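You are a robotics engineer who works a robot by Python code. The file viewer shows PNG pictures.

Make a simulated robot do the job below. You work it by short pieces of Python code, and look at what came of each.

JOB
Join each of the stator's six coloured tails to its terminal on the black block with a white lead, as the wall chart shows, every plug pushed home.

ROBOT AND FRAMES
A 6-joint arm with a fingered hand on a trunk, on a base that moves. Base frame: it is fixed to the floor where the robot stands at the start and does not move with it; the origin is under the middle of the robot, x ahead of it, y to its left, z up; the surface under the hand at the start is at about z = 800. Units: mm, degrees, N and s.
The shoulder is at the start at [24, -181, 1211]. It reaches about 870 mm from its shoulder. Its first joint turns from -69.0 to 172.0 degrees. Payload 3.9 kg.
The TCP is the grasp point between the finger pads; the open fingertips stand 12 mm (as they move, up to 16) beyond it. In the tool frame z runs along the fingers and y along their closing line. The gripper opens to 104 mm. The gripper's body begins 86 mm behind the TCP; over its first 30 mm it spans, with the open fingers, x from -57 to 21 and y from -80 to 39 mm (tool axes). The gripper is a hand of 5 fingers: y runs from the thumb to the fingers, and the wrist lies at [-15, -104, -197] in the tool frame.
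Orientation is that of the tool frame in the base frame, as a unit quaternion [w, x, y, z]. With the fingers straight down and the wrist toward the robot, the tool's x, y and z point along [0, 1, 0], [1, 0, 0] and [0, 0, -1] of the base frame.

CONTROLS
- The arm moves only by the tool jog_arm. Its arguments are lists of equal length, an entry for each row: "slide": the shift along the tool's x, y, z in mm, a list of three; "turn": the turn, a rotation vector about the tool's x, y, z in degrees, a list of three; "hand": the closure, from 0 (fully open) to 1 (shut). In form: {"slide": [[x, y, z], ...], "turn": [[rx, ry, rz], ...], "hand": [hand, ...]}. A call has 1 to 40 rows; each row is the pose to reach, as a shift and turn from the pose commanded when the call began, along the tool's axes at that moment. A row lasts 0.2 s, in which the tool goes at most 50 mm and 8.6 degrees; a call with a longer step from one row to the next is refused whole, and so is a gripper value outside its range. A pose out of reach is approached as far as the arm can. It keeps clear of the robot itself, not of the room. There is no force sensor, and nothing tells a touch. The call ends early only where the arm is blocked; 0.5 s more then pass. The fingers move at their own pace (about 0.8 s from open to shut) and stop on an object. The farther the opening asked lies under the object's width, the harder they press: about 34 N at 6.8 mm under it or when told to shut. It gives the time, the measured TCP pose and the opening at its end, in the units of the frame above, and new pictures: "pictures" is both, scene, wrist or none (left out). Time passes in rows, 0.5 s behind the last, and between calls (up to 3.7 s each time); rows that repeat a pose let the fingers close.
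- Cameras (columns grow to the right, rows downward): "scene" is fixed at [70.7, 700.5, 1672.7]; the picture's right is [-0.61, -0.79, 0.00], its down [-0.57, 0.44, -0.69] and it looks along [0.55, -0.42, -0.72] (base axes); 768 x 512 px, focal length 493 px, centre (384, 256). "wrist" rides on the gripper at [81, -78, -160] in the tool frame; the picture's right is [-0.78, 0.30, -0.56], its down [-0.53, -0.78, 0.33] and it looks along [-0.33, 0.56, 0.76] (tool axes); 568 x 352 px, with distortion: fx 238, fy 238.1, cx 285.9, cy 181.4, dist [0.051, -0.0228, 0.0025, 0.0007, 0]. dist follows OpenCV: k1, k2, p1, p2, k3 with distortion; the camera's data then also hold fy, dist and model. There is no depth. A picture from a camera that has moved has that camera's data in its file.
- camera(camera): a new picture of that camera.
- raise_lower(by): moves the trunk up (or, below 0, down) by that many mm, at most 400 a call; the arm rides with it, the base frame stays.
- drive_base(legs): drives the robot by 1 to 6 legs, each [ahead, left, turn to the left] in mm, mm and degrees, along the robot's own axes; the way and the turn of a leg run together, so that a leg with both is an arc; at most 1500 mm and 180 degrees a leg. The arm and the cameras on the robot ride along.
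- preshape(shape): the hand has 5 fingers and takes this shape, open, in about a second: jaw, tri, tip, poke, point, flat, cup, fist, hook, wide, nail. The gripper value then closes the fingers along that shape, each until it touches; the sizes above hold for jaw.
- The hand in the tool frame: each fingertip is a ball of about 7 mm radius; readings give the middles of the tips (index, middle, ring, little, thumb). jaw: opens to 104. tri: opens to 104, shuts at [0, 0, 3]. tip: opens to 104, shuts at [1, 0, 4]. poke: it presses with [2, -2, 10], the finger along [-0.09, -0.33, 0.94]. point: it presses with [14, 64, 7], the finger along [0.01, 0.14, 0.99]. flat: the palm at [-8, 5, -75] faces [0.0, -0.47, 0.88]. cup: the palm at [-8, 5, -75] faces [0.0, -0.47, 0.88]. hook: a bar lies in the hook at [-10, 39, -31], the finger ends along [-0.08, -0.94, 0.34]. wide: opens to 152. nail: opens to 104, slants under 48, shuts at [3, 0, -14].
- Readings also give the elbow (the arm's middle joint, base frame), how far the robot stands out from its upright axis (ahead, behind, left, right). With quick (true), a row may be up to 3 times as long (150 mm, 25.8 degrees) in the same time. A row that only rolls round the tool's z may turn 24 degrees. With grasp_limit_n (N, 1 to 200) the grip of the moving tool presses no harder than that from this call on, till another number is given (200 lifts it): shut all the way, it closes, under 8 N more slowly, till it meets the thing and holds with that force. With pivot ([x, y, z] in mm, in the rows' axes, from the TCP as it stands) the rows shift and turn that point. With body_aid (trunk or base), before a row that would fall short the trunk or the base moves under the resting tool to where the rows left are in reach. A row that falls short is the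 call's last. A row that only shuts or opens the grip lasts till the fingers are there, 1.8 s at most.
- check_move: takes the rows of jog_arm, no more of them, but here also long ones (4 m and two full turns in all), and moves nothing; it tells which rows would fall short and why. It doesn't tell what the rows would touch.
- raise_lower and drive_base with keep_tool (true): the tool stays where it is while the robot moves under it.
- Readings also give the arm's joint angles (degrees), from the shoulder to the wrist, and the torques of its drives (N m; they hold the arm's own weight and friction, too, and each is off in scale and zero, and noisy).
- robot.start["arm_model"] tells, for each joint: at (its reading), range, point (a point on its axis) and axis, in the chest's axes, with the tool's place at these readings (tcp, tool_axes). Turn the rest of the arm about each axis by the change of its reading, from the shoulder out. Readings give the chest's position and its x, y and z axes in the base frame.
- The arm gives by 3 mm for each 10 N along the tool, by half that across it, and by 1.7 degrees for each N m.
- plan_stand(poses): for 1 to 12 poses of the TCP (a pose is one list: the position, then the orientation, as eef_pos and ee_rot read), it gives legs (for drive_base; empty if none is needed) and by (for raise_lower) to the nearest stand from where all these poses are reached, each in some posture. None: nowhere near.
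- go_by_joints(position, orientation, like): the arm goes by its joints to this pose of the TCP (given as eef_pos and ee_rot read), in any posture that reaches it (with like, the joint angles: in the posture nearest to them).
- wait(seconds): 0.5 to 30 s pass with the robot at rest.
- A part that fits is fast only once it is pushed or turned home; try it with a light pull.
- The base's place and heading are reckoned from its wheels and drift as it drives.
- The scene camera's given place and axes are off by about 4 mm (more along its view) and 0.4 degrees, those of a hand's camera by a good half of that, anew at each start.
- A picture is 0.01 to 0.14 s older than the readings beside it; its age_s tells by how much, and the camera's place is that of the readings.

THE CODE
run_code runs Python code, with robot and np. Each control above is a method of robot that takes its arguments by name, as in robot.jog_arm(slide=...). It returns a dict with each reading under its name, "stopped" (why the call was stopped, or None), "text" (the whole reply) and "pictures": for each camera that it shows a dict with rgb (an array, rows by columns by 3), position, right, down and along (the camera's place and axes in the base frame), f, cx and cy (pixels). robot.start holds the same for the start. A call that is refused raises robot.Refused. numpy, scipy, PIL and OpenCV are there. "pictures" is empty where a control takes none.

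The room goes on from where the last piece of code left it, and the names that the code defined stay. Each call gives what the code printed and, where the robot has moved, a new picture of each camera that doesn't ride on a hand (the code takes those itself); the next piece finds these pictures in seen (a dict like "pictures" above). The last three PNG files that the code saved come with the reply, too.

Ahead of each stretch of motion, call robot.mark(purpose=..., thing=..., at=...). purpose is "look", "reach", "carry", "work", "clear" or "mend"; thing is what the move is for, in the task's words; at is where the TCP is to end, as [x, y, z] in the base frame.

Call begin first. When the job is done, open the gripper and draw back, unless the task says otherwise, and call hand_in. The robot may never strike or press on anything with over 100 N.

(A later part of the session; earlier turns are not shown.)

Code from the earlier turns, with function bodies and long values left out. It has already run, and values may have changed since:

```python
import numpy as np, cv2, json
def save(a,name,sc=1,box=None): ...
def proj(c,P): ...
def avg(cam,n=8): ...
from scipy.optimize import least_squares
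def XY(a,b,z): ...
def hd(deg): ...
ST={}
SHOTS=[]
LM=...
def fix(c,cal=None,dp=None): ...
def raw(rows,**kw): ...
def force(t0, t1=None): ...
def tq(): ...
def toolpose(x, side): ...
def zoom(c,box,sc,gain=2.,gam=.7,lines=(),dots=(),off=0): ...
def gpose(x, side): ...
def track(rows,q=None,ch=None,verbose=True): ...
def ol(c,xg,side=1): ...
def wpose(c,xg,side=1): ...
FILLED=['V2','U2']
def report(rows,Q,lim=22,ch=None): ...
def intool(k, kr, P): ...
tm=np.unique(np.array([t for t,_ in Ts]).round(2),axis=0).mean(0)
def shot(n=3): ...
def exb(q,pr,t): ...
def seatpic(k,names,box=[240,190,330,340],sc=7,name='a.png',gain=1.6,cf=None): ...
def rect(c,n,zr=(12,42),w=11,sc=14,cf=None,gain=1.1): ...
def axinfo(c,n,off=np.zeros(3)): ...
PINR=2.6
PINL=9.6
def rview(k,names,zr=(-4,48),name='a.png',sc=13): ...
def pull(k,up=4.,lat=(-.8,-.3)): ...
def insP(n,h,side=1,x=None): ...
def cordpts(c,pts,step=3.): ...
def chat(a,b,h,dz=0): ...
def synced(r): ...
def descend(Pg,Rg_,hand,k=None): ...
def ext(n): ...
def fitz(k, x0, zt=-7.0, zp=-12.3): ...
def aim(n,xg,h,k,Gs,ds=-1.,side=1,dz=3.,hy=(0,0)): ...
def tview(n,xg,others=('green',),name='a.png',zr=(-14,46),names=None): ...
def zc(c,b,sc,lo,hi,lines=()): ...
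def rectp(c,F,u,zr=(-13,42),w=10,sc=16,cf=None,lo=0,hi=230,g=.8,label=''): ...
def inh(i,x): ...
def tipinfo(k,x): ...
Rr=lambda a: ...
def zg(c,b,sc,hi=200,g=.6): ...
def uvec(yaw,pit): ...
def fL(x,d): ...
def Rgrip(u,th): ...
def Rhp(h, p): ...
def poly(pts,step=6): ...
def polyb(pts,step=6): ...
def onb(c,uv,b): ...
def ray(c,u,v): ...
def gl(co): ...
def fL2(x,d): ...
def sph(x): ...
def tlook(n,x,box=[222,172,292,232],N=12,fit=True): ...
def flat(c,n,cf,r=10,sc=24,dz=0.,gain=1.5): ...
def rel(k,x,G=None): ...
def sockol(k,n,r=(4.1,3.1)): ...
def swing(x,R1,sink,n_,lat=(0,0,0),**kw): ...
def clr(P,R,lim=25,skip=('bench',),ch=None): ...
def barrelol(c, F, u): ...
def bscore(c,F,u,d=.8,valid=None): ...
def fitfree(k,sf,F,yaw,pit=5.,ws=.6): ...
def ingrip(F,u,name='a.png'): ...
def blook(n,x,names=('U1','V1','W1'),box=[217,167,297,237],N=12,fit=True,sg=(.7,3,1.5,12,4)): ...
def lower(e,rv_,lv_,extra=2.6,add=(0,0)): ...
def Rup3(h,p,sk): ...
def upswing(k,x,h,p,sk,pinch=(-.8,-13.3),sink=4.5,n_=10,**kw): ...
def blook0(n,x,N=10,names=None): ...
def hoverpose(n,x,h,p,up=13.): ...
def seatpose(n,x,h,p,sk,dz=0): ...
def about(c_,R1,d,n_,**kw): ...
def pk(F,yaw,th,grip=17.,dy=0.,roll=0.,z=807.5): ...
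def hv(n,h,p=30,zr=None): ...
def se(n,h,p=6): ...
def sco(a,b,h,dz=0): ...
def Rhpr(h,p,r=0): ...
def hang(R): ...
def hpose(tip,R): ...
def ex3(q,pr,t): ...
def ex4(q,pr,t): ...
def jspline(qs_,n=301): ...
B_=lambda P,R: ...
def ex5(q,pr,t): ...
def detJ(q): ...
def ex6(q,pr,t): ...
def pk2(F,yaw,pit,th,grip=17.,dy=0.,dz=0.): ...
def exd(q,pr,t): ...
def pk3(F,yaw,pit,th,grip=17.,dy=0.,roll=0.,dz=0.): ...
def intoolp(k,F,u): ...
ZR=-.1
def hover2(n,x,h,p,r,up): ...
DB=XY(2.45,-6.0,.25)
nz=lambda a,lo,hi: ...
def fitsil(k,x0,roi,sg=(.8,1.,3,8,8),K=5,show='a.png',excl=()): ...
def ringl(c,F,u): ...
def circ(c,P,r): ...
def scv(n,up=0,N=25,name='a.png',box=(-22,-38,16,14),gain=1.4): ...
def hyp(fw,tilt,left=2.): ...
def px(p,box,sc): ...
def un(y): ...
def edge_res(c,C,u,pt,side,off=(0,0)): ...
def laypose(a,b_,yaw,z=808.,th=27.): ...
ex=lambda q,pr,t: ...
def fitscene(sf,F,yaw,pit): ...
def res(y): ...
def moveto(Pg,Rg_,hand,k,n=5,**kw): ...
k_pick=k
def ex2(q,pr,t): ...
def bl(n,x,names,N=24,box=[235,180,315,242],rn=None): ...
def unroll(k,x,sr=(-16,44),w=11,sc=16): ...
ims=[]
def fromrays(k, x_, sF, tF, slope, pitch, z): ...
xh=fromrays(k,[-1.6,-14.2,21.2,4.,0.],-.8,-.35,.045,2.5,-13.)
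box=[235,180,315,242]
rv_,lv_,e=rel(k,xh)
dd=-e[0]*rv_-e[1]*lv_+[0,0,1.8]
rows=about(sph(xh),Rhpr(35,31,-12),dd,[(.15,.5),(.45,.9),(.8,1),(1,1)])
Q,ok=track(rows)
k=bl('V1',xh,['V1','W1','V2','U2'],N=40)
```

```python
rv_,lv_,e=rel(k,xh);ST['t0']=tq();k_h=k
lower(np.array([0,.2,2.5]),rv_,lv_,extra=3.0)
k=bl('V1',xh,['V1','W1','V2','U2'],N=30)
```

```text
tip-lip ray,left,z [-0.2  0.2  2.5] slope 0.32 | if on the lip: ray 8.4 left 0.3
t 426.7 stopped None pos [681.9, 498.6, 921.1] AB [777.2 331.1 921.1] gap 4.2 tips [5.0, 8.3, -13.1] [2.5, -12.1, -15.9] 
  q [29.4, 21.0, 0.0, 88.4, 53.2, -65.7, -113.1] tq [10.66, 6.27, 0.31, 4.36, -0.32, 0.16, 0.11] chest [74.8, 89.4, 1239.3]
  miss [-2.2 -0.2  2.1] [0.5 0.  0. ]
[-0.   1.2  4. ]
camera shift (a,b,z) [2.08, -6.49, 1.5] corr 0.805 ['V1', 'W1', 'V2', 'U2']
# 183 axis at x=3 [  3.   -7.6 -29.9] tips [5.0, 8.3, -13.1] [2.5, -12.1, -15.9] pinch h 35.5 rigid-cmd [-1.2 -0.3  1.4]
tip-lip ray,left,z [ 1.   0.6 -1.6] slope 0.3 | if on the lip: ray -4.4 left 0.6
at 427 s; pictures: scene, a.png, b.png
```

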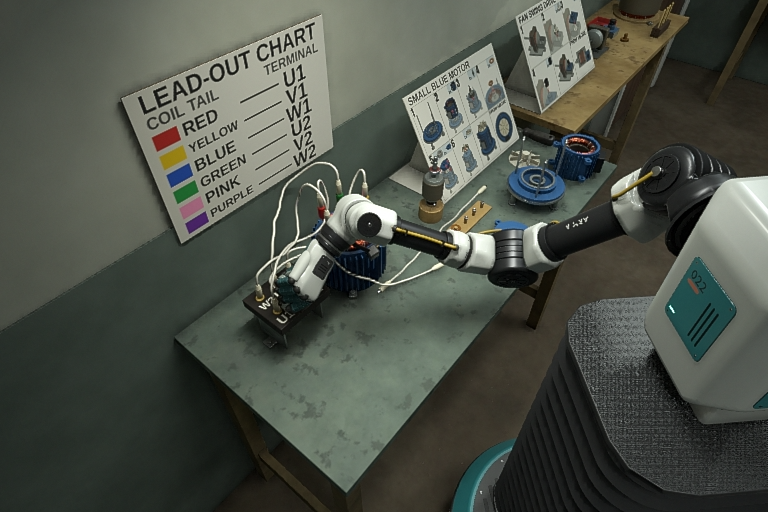

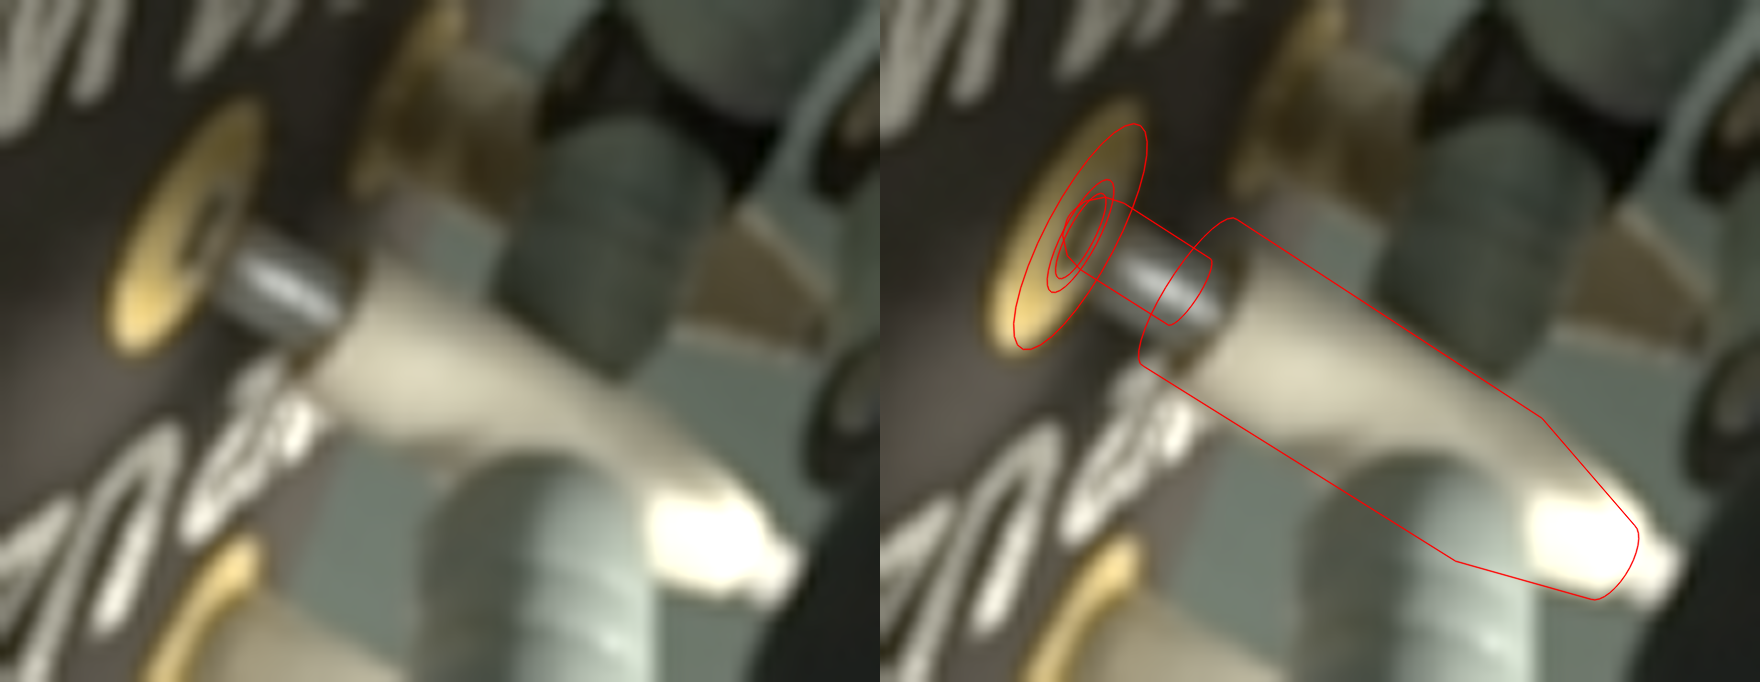

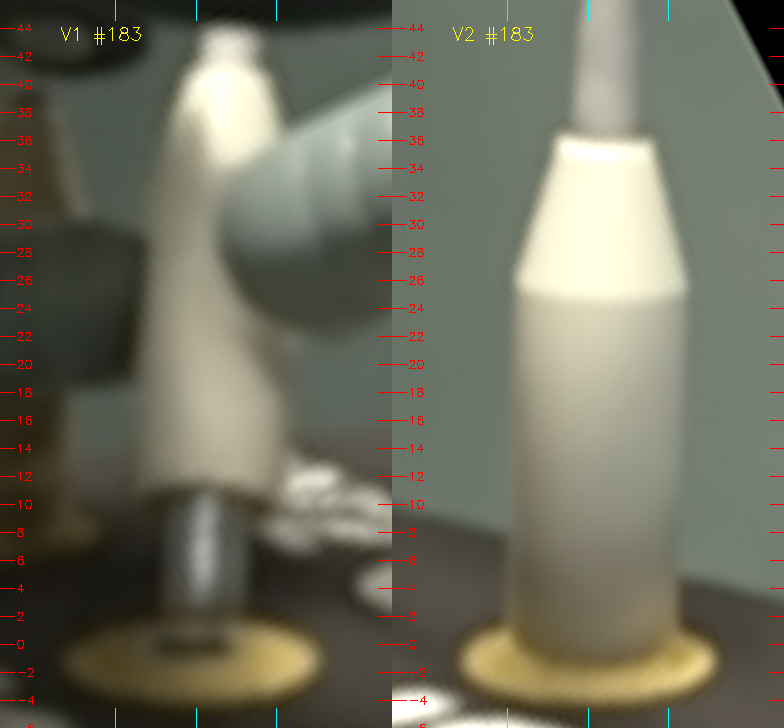

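```python
rv_,lv_,e=rel(k,xh)
p0=ST['cp'].copy();d_=-3.6*rv_+.1*lv_
raw([(p0+d_*s+[0,0,z],None,1.) for s,z in((0,3),(.3,4.6),(.9,4.8),(1,4.2))])
k=bl('V1',xh,['V1','W1','V2','U2'],N=24);print(force(ST['t0']))
```

```text
tip-lip ray,left,z [ 1.   0.6 -1.6] slope 0.3 | if on the lip: ray -4.4 left 0.6
t 427.7 stopped None pos [682.6, 493.8, 923.6] AB [776.8 326.2 923.6] gap 4.2 tips [5.0, 8.3, -13.1] [2.5, -12.1, -15.9] 
  q [29.0, 21.4, 0.0, 89.9, 52.7, -66.6, -112.0] tq [12.93, 7.01, 0.37, 6.88, 0.12, 1.11, -0.01] chest [75.3, 88.6, 1240.8]
  miss [-0.7 -1.5  0.4] [-0.1 -0.2 -0.1]
camera shift (a,b,z) [2.09, -6.51, 1.33] corr 0.848 ['V1', 'W1', 'V2', 'U2']
# 184 axis at x=3 [  3.   -5.1 -24.7] tips [5.0, 8.3, -13.1] [2.5, -12.1, -15.9] pinch h 36.6 rigid-cmd [-1.6 -1.6  1.2]
tip-lip ray,left,z [-4.1  0.4  2.5] slope 0.32 | if on the lip: ray 4.3 left 0.4
[ 0.4  0.4 -1. ]
at 428 s; pictures: scene, a.png, b.png
```

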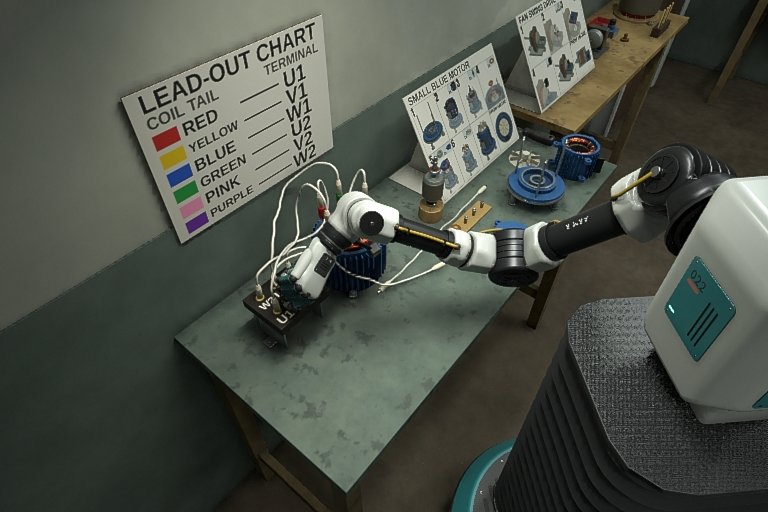

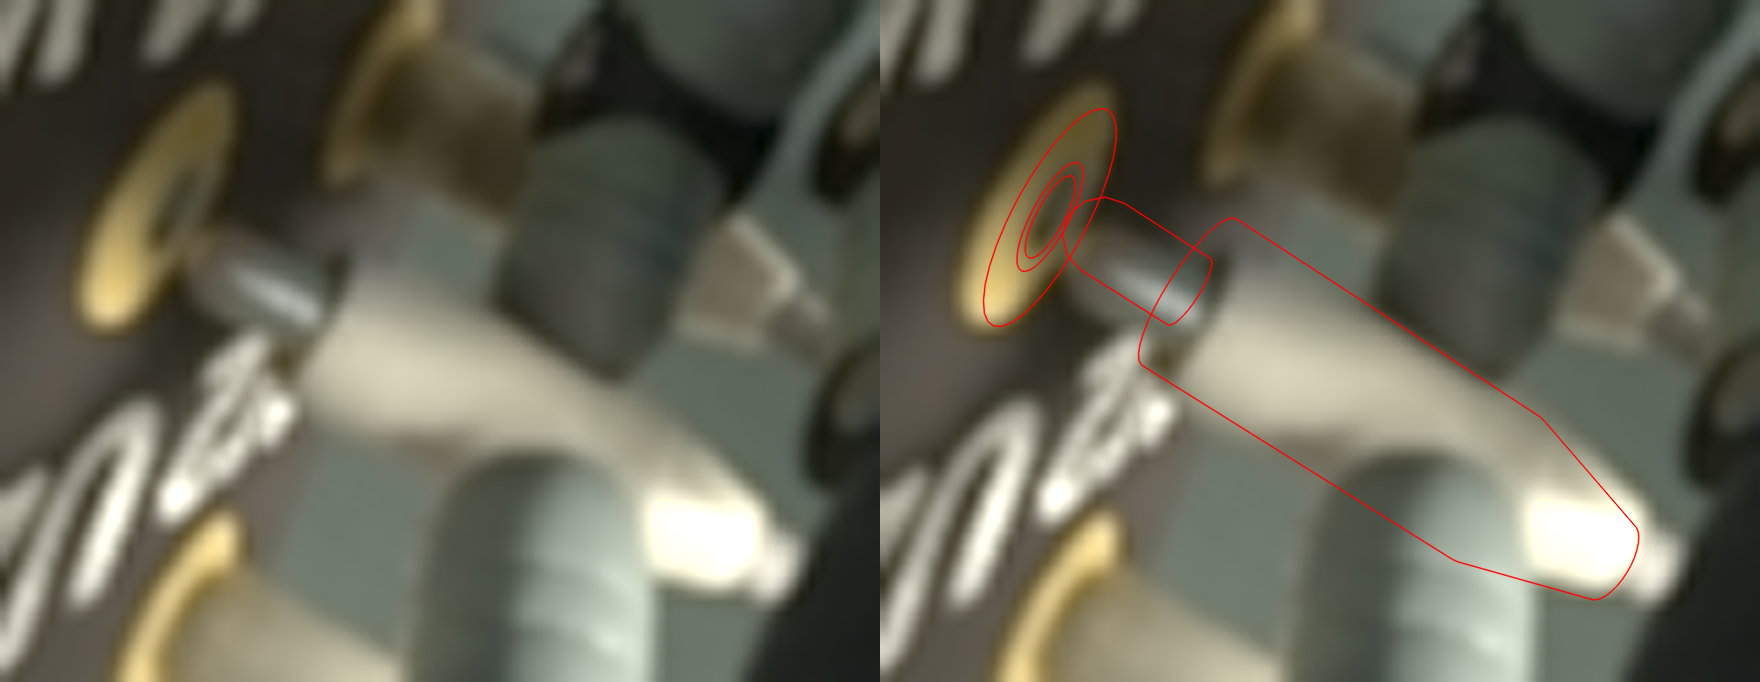

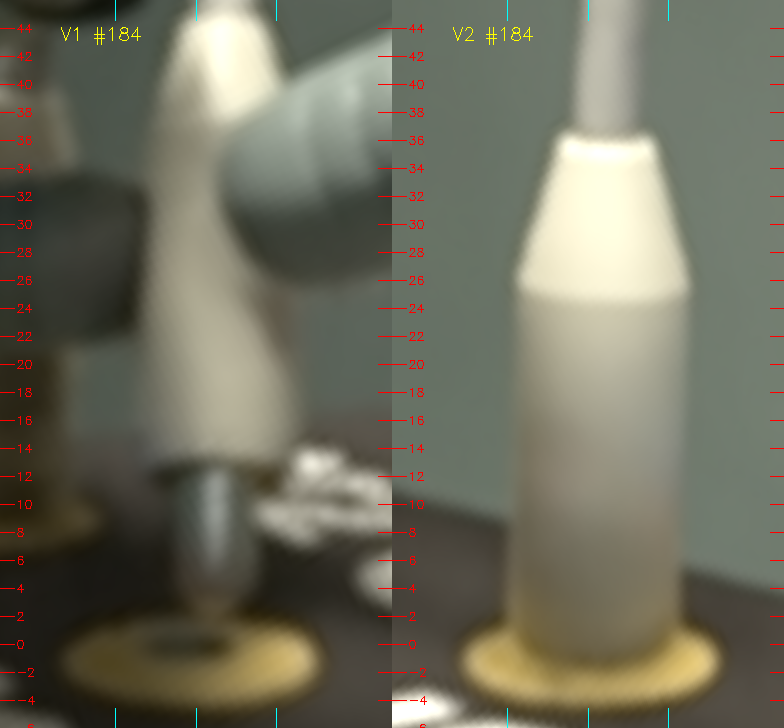

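```python
ST['t0']=tq();xh=xh+[0,0,-.7,0,-4.5];rv_,lv_,e=rel(k,xh)
lower(np.array([-.4,-1.3,2.5]),rv_,lv_,extra=3.0)
k=bl('V1',xh,['V1','W1','V2','U2'],N=30)
```

```text
tip-lip ray,left,z [-4.7 -1.6  3.6] slope 0.32 | if on the lip: ray 7.4 left -1.7
t 428.6 stopped None pos [679.8, 494.2, 920.3] AB [774.1 327.3 920.3] gap 4.2 tips [5.0, 8.3, -13.1] [2.5, -12.1, -15.9] 
  q [28.6, 21.2, 0.0, 89.7, 52.7, -66.1, -112.4] tq [12.08, 7.33, 0.69, 5.06, -0.04, 0.59, 0.02] chest [74.9, 88.7, 1240.8]
  miss [-2.3 -1.7  2.6] [ 0.  -0.2 -0.2]
[-0.5  0.4  2.9]
camera shift (a,b,z) [2.45, -6.55, 1.06] corr 0.79 ['V1', 'W1', 'V2', 'U2']
# 185 axis at x=3 [  3.   -6.5 -24.1] tips [5.0, 8.3, -13.1] [2.5, -12.1, -15.9] pinch h 32.2 rigid-cmd [-2.4 -1.6  2.8]
tip-lip ray,left,z [-4.5 -0.1 -0.7] slope 0.3 | if on the lip: ray -7.0 left -0.1
at 429 s; pictures: scene, a.png, b.png
```

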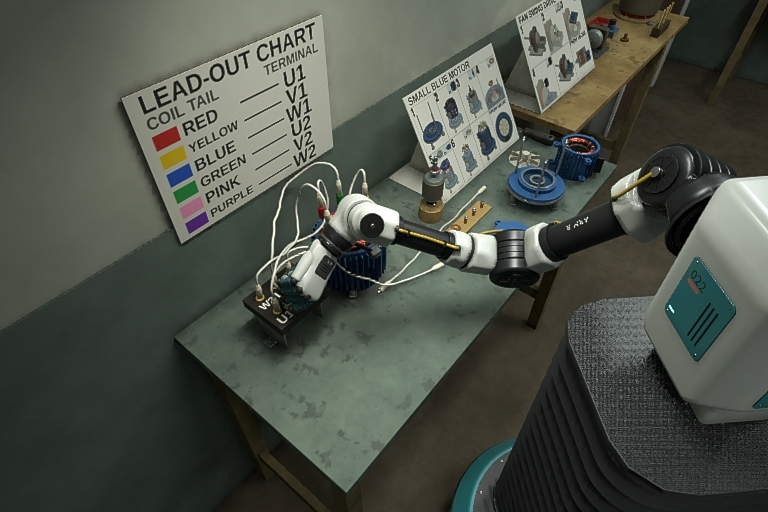

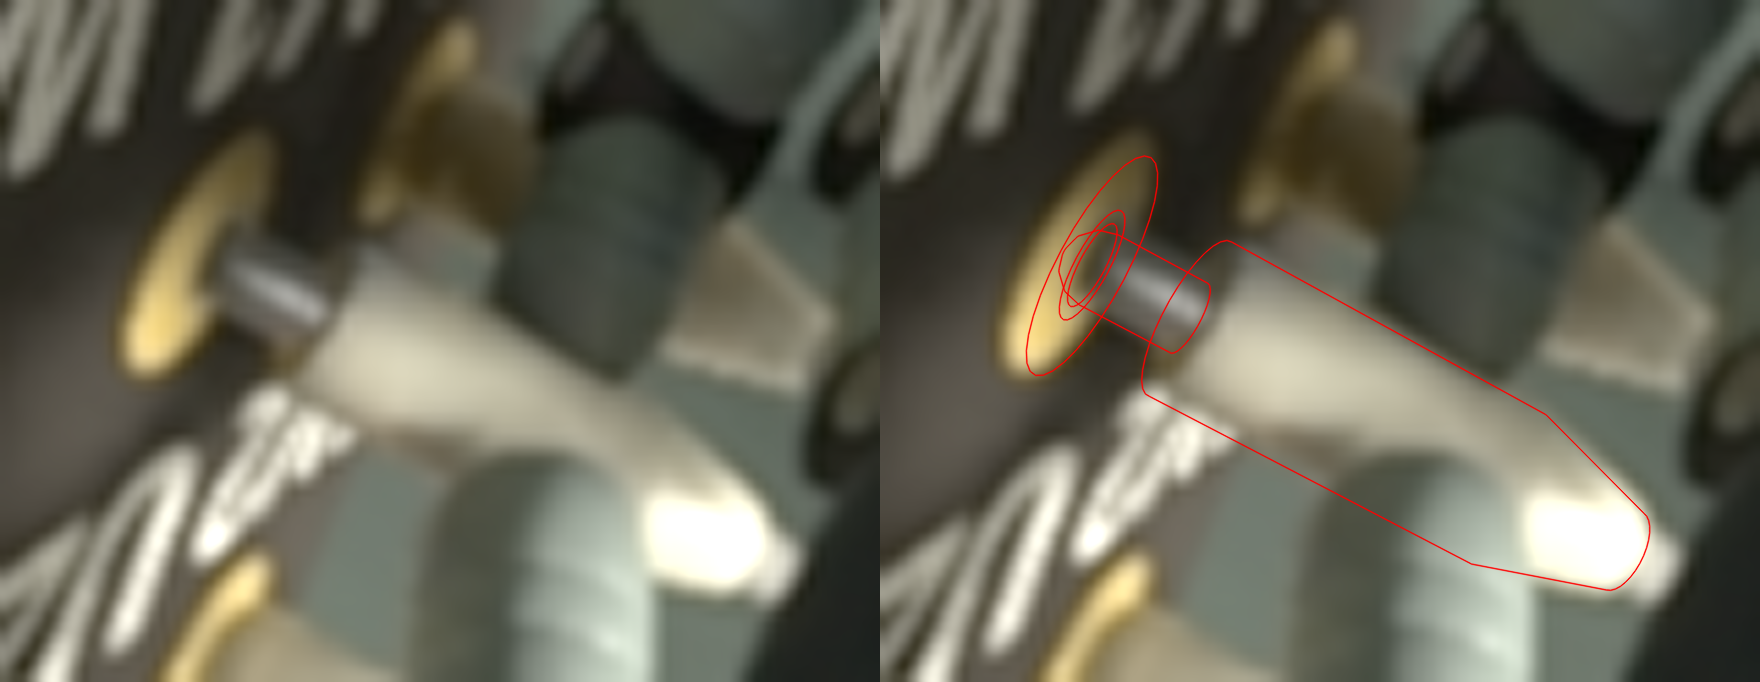

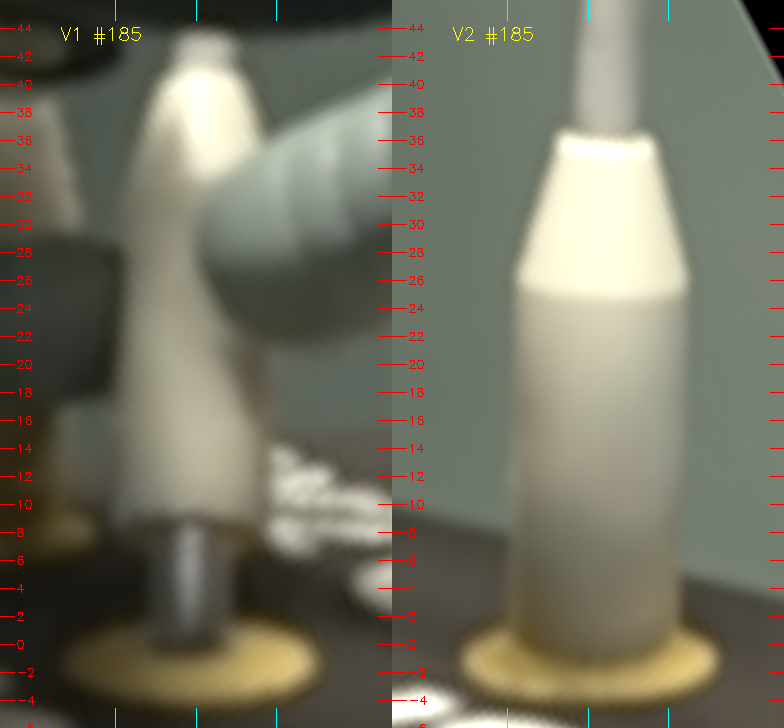

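```python
def xfromtip(k,pinch,depth):
    c_=k['R'].T@(k['Gs']+[0,0,ZR+PINR-depth]-k['p']);d_=c_-[3,pinch[0],pinch[1]];L=np.linalg.norm(d_);u=d_/L
    return np.array([pinch[0],pinch[1],L-(PINL-PINR),np.degrees(np.arctan2(u[2],u[0])),np.degrees(np.arcsin(u[1]))])
xt=xfromtip(k,(-1.2,-12.),1.9);print(xt)
save(zoom(k,box,14,gain=1.5,lines=ol(k,xt,1)+sockol(k,'V1')),'a.png')
for h in(30,32,34):
  for p in(18,24,28):
    P,R=seatpose('V1',np.r_[xt[:3],p,0],h,p,0,dz=-3);print(h,p,clr(P,R,lim=12))
```

```text
[ -1.2 -12.   19.9   8.9   0.9]
30 18 (31, {'block': (9, 'tIP'), 'plug U1': (9, 'iDIP')})
30 24 (37, {'block': (10, 'tIP'), 'plug U1': (9, 'iDIP')})
30 28 (42, {'block': (10, 'tIP'), 'plug U1': (9, 'iDIP')})
32 18 (32, {'block': (9, 'tIP'), 'blue': (12, 'wrist'), 'plug U1': (11, 'iDIP')})
32 24 (38, {'block': (10, 'tIP'), 'blue': (9, 'wrist'), 'plug U1': (10, 'iDIP')})
32 28 (43, {'block': (10, 'tIP'), 'blue': (9, 'wrist'), 'plug U1': (10, 'iDIP')})
34 18 (33, {'block': (9, 'tIP'), 'blue': (6, 'wrist'), 'plug U1': (12, 'iDIP')})
34 24 (39, {'block': (10, 'tIP'), 'blue': (4, 'wrist'), 'plug U1': (12, 'iDIP')})
34 28 (44, {'block': (10, 'tIP'), 'blue': (5, 'wrist'), 'plug U1': (11, 'iDIP')})
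at 429 s; pictures: a.png
```

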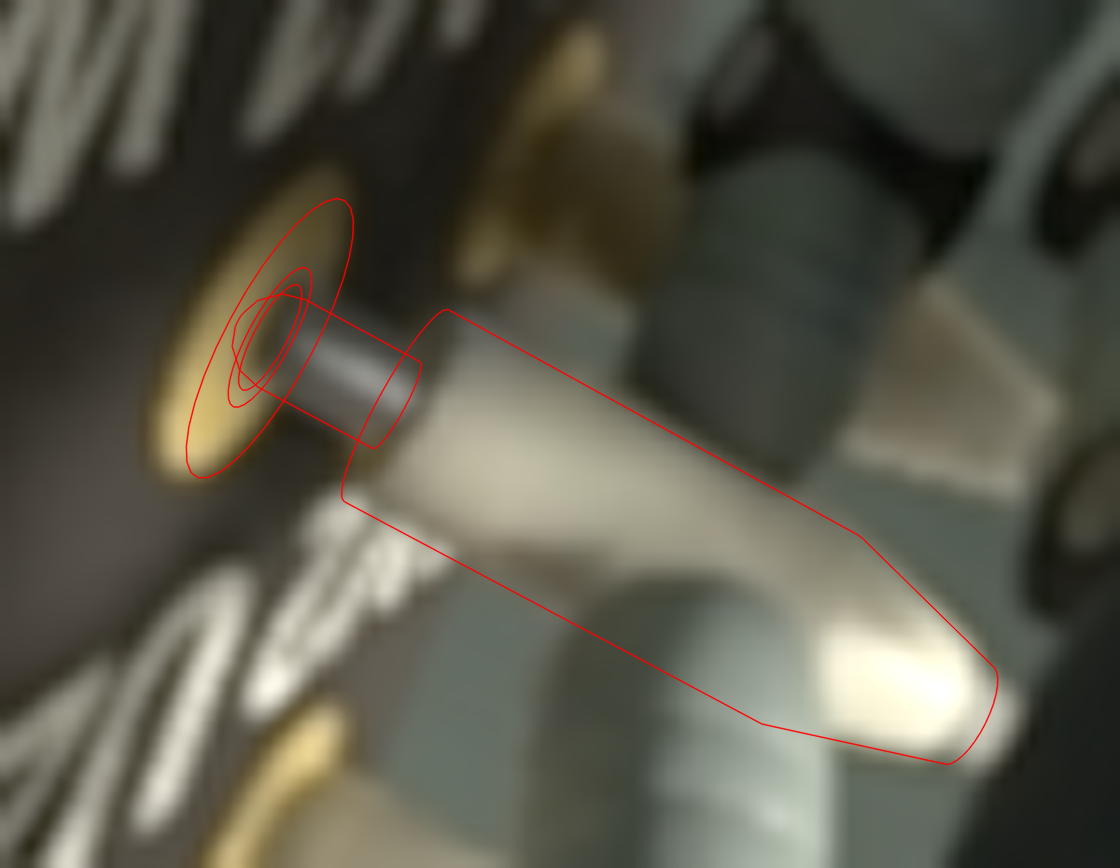

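```python
xt=xfromtip(k,(-.8,-11.1),1.9);print(xt)
upswing(k,xt,32,24,0,pinch=(-.8,-11.1),sink=3.2,n_=7)
xu=np.r_[xt[:3],24,0]
k=bl('V1',xu,['V1','W1','V2','U2'],N=24)
```

```text
[ -0.8 -11.1  19.7   6.9   0. ]
lateral [-6.6 -4.2 -0. ]
rows 7 err 0 maxstep 3.3 margin 44.0 body 29.4 6 min|q6| 48.0 minq4 88.0 end [  20.1   22.6   93.7   56.8  -47.6 -108.2]
  near: {'block': (10, 'iDIP', 0), 'stator': (11, 'cam', 0), 'plug U1': (1, 'itip', 0), 'cord L1': (3, 'cDIP', 0), 'blue': (10, 'wrist', 4)}
t 430.4 stopped None pos [679.4, 483.7, 923.8] AB [771.4 317.1 923.8] gap 4.2 tips [5.0, 8.3, -13.1] [2.8, -12.7, -15.2] 
  q [19.7, 23.0, 0.0, 95.5, 56.3, -48.0, -107.0] tq [6.41, 6.99, 0.65, 4.14, -0.16, -0.33, 0.22] chest [73.7, 89.2, 1237.6]
  miss [-1.  -0.2  6.1] [ 0.2 -0.3  0.2]
[3.6 5.7 5.6]
camera shift (a,b,z) [2.74, -5.93, -0.5] corr 0.646 ['V1', 'W1', 'V2', 'U2']
# 186 axis at x=3 [  3.   -1.5 -13.6] tips [5.0, 8.3, -13.1] [2.8, -12.7, -15.2] pinch h 25.3 rigid-cmd [-1.1 -0.4  5.8]
tip-lip ray,left,z [ 2.5 -0.4 -4.9] slope 0.08 | if on the lip: ray -53.4 left -0.3
at 430 s; pictures: scene, a.png, b.png
```

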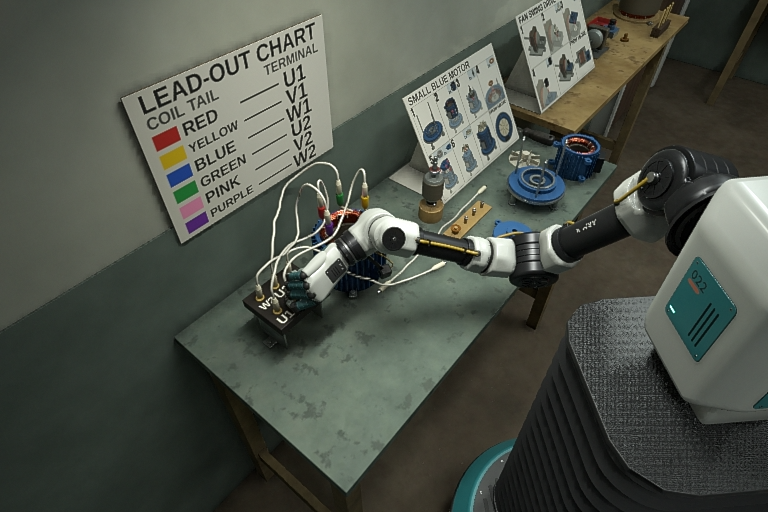

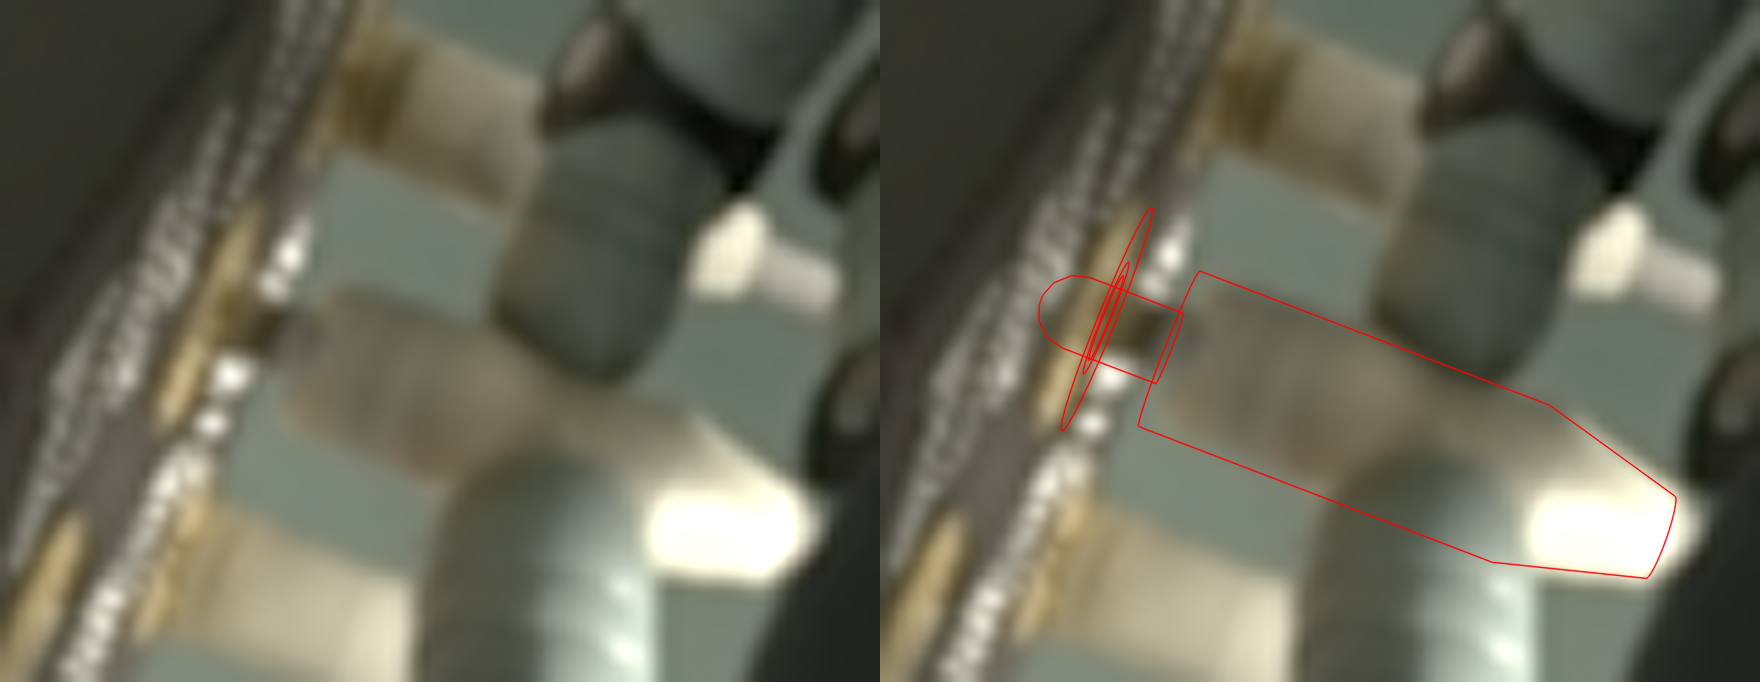

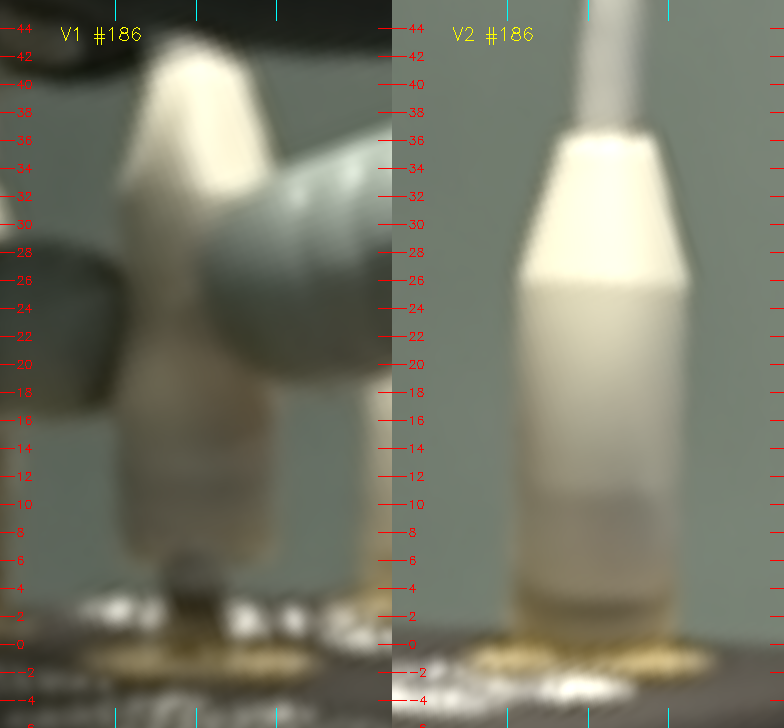

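```python
rv_,lv_,e=rel(k,xu);ST['t0']=tq()
c_=np.array([3,-1,-11.5]);d_=-2.0*rv_-.3*lv_+[0,0,-10.]
rows=about(c_,Rup3(32,24,1),d_,[(0,0)]*6);p0=ST['cp'].copy()
rows=[(p0+d_*[1,1,0]*a+[0,0,d_[2]*s],None,1.) for a,s in[(.6,.1),(1,.33),(1,.56),(1,.76),(1,.9),(1,1)]]
raw(rows,grasp_limit_n=25);print(force(ST['t0']))
def bl2(n,x,N=20,box=[235,180,315,242],rn=None,d=None):
    k=shot(N);d=DB if d is None else d;k['d']=d;k['kr']=fix(k,dp=np.r_[d,0,0,0]);k['Gs']=intool(k,k['kr'],LM[n]);axinfo(k,n,k['Gs']-LM[n])
    save(np.hstack([rect(k,m,zr=(-6,46),w=14,sc=14,cf=k['kr'],gain=1.5) for m in(rn or [n,'V2'])]),'b.png');return k
k=bl2('V1',xu)
```

```text
tip-lip ray,left,z [ 2.5 -0.4 -4.9] slope 0.08 | if on the lip: ray -53.4 left -0.3
t 431.7 stopped None pos [679.3, 480.3, 916.3] AB [770.5 313.8 916.3] gap 3.1 tips [4.1, 7.6, -12.8] [2.3, -11.7, -15.2] 
  q [18.9, 23.2, 0.0, 94.9, 57.4, -46.9, -108.4] tq [4.92, 5.83, 0.63, 1.58, -0.23, -0.95, 0.29] chest [75.2, 87.5, 1239.1]
  miss [-0.7 -1.6  8.6] [ 0.4 -0.5  0.2]
[-3.5 -4.   6. ]
# 187 axis at x=3 [  3.    0.3 -10.7] tips [4.1, 7.6, -12.8] [2.3, -11.7, -15.2] pinch h 17.2 rigid-cmd [-1.3 -1.4  8.1]
at 432 s; pictures: scene, b.png
```

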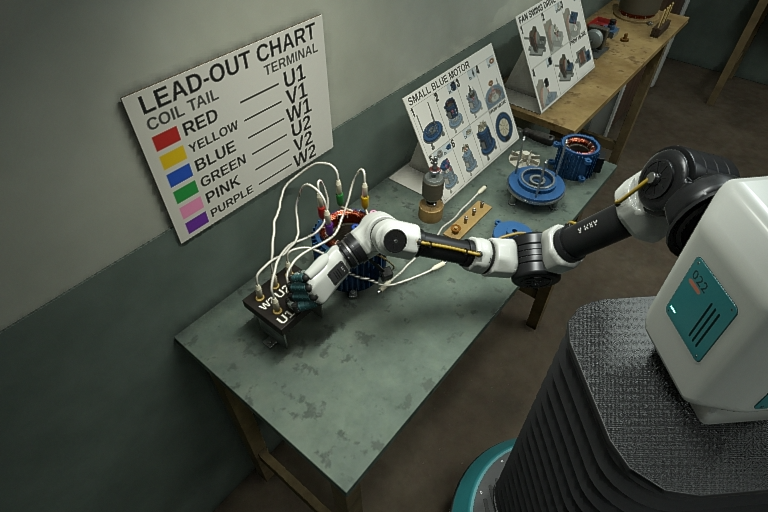

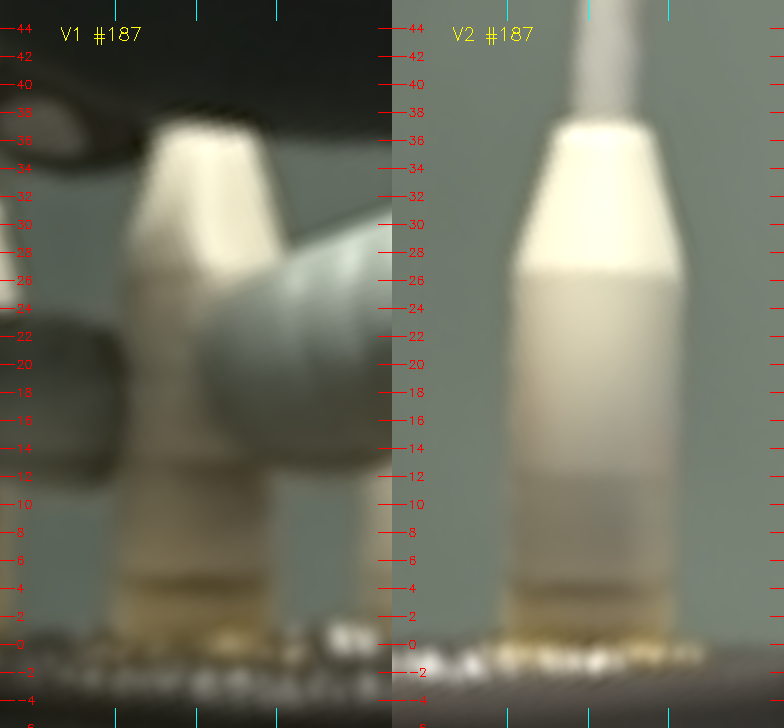

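```python
pull(k,4.5,lat=(1.2,1.2))
k=bl2('V1',xu)
```

```text
t 432.6 stopped None pos [679.6, 479.6, 918.1] AB [770.6 313.1 918.1] gap 2.9 tips [4.1, 7.6, -12.8] [4.2, -12.2, -14.4] 
  q [18.8, 23.5, 0.0, 96.0, 56.7, -47.8, -106.9] tq [13.62, 9.09, 0.38, 9.17, -0.09, 1.99, -0.02] chest [76.1, 88.8, 1238.7]
  miss [-0.4 -2.  -2.2] [-0.1 -0.1  0.2]
F [ -1.3  -0.5 -11.5]
# 188 axis at x=3 [  3.    1.1 -10.2] tips [4.1, 7.6, -12.8] [4.2, -12.2, -14.4] pinch h 19.4 rigid-cmd [-1.2 -2.1 -2.2]
at 433 s; pictures: scene, b.png
```

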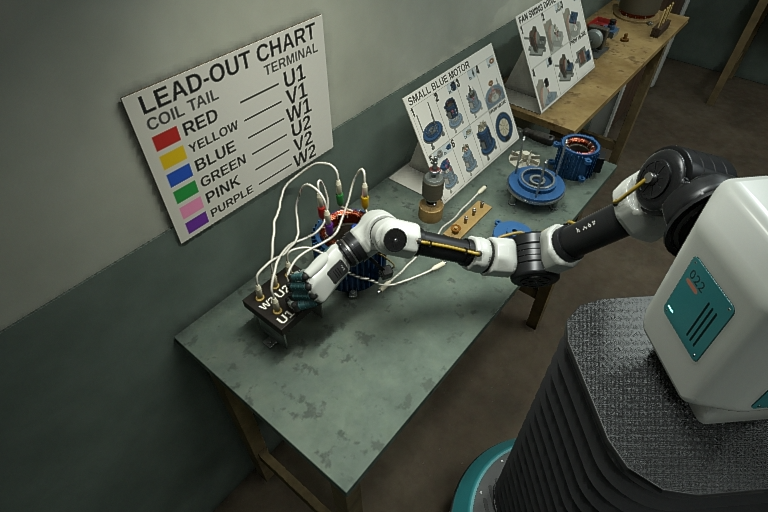

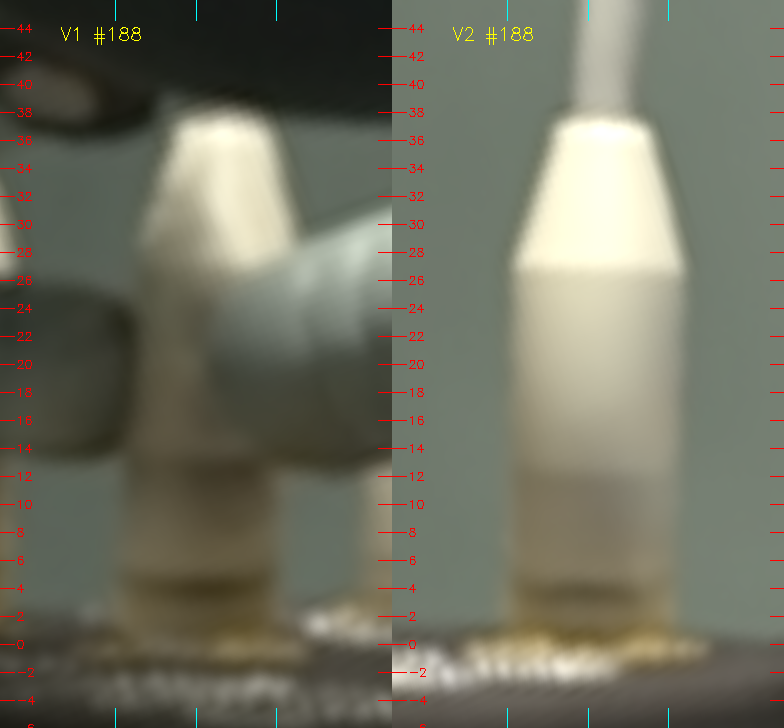

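```python
p0=ST['cp'].copy();pe=p0-hd(32)*62+XY(-8,0,14)
robot.mark(purpose='clear',thing='plug in terminal V1',at=pe.tolist())
rows=[(p0+[0,0,-2],None,.92),(p0+[0,0,-2.5],None,.86),(p0+[0,0,-2.5]-hd(32)*2,None,.85)]+[(p0+[0,0,-2.5]-hd(32)*62*s+XY(-8,0,16.5)*s*s,None,.85) for s in(.15,.4,.7,.92,1)]
rows=[(p,ST['cR'],h) for p,_,h in rows];Q,ok=track(rows);report(rows,Q,lim=12);assert ok
raw(rows);FILLED.append('V1')
k=bl2('V1',xu,rn=['V1','V2','U1']);save(zoom(k,[0,0,568,352],3,gain=1.3),'c.png')
sc_=avg('scene',24);sf=fix(sc_);save(zoom(sc_,[235,140,505,360],6,gain=1.1,gam=.9),'a.png')
```

```text
rows 8 err 0 maxstep 5.3 margin 32.0 body 28.0 7 min|q6| 47.0 minq4 95.0 end [  7.2  26.5 112.2  50.9 -46.7 -95.8]
  near: {'blue': (12, 'wrist', 1), 'plug U1': (9, 'iDIP', 0)}
t 435.0 stopped None pos [627.0, 433.7, 934.9] AB [709.  280.3 934.9] gap 15.8 tips [2.3, 15.0, -14.0] [3.1, -15.8, -15.3] 
  q [6.3, 27.2, 0.0, 113.3, 51.0, -46.3, -95.3] tq [8.42, 7.97, 0.37, 6.02, -0.16, 1.31, -0.05] chest [75.5, 88.1, 1238.2]
  miss [-1.5 -2.2  0.6] [ 0.  -0.2  0.3]
# 189 axis at x=3 [ 3.  -3.7 65.6] tips [2.3, 15.0, -14.0] [3.1, -15.8, -15.3] pinch h 5.4 rigid-cmd [-1.8 -2.2  0.4]
at 435 s; pictures: scene, b.png, c.png, a.png
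```

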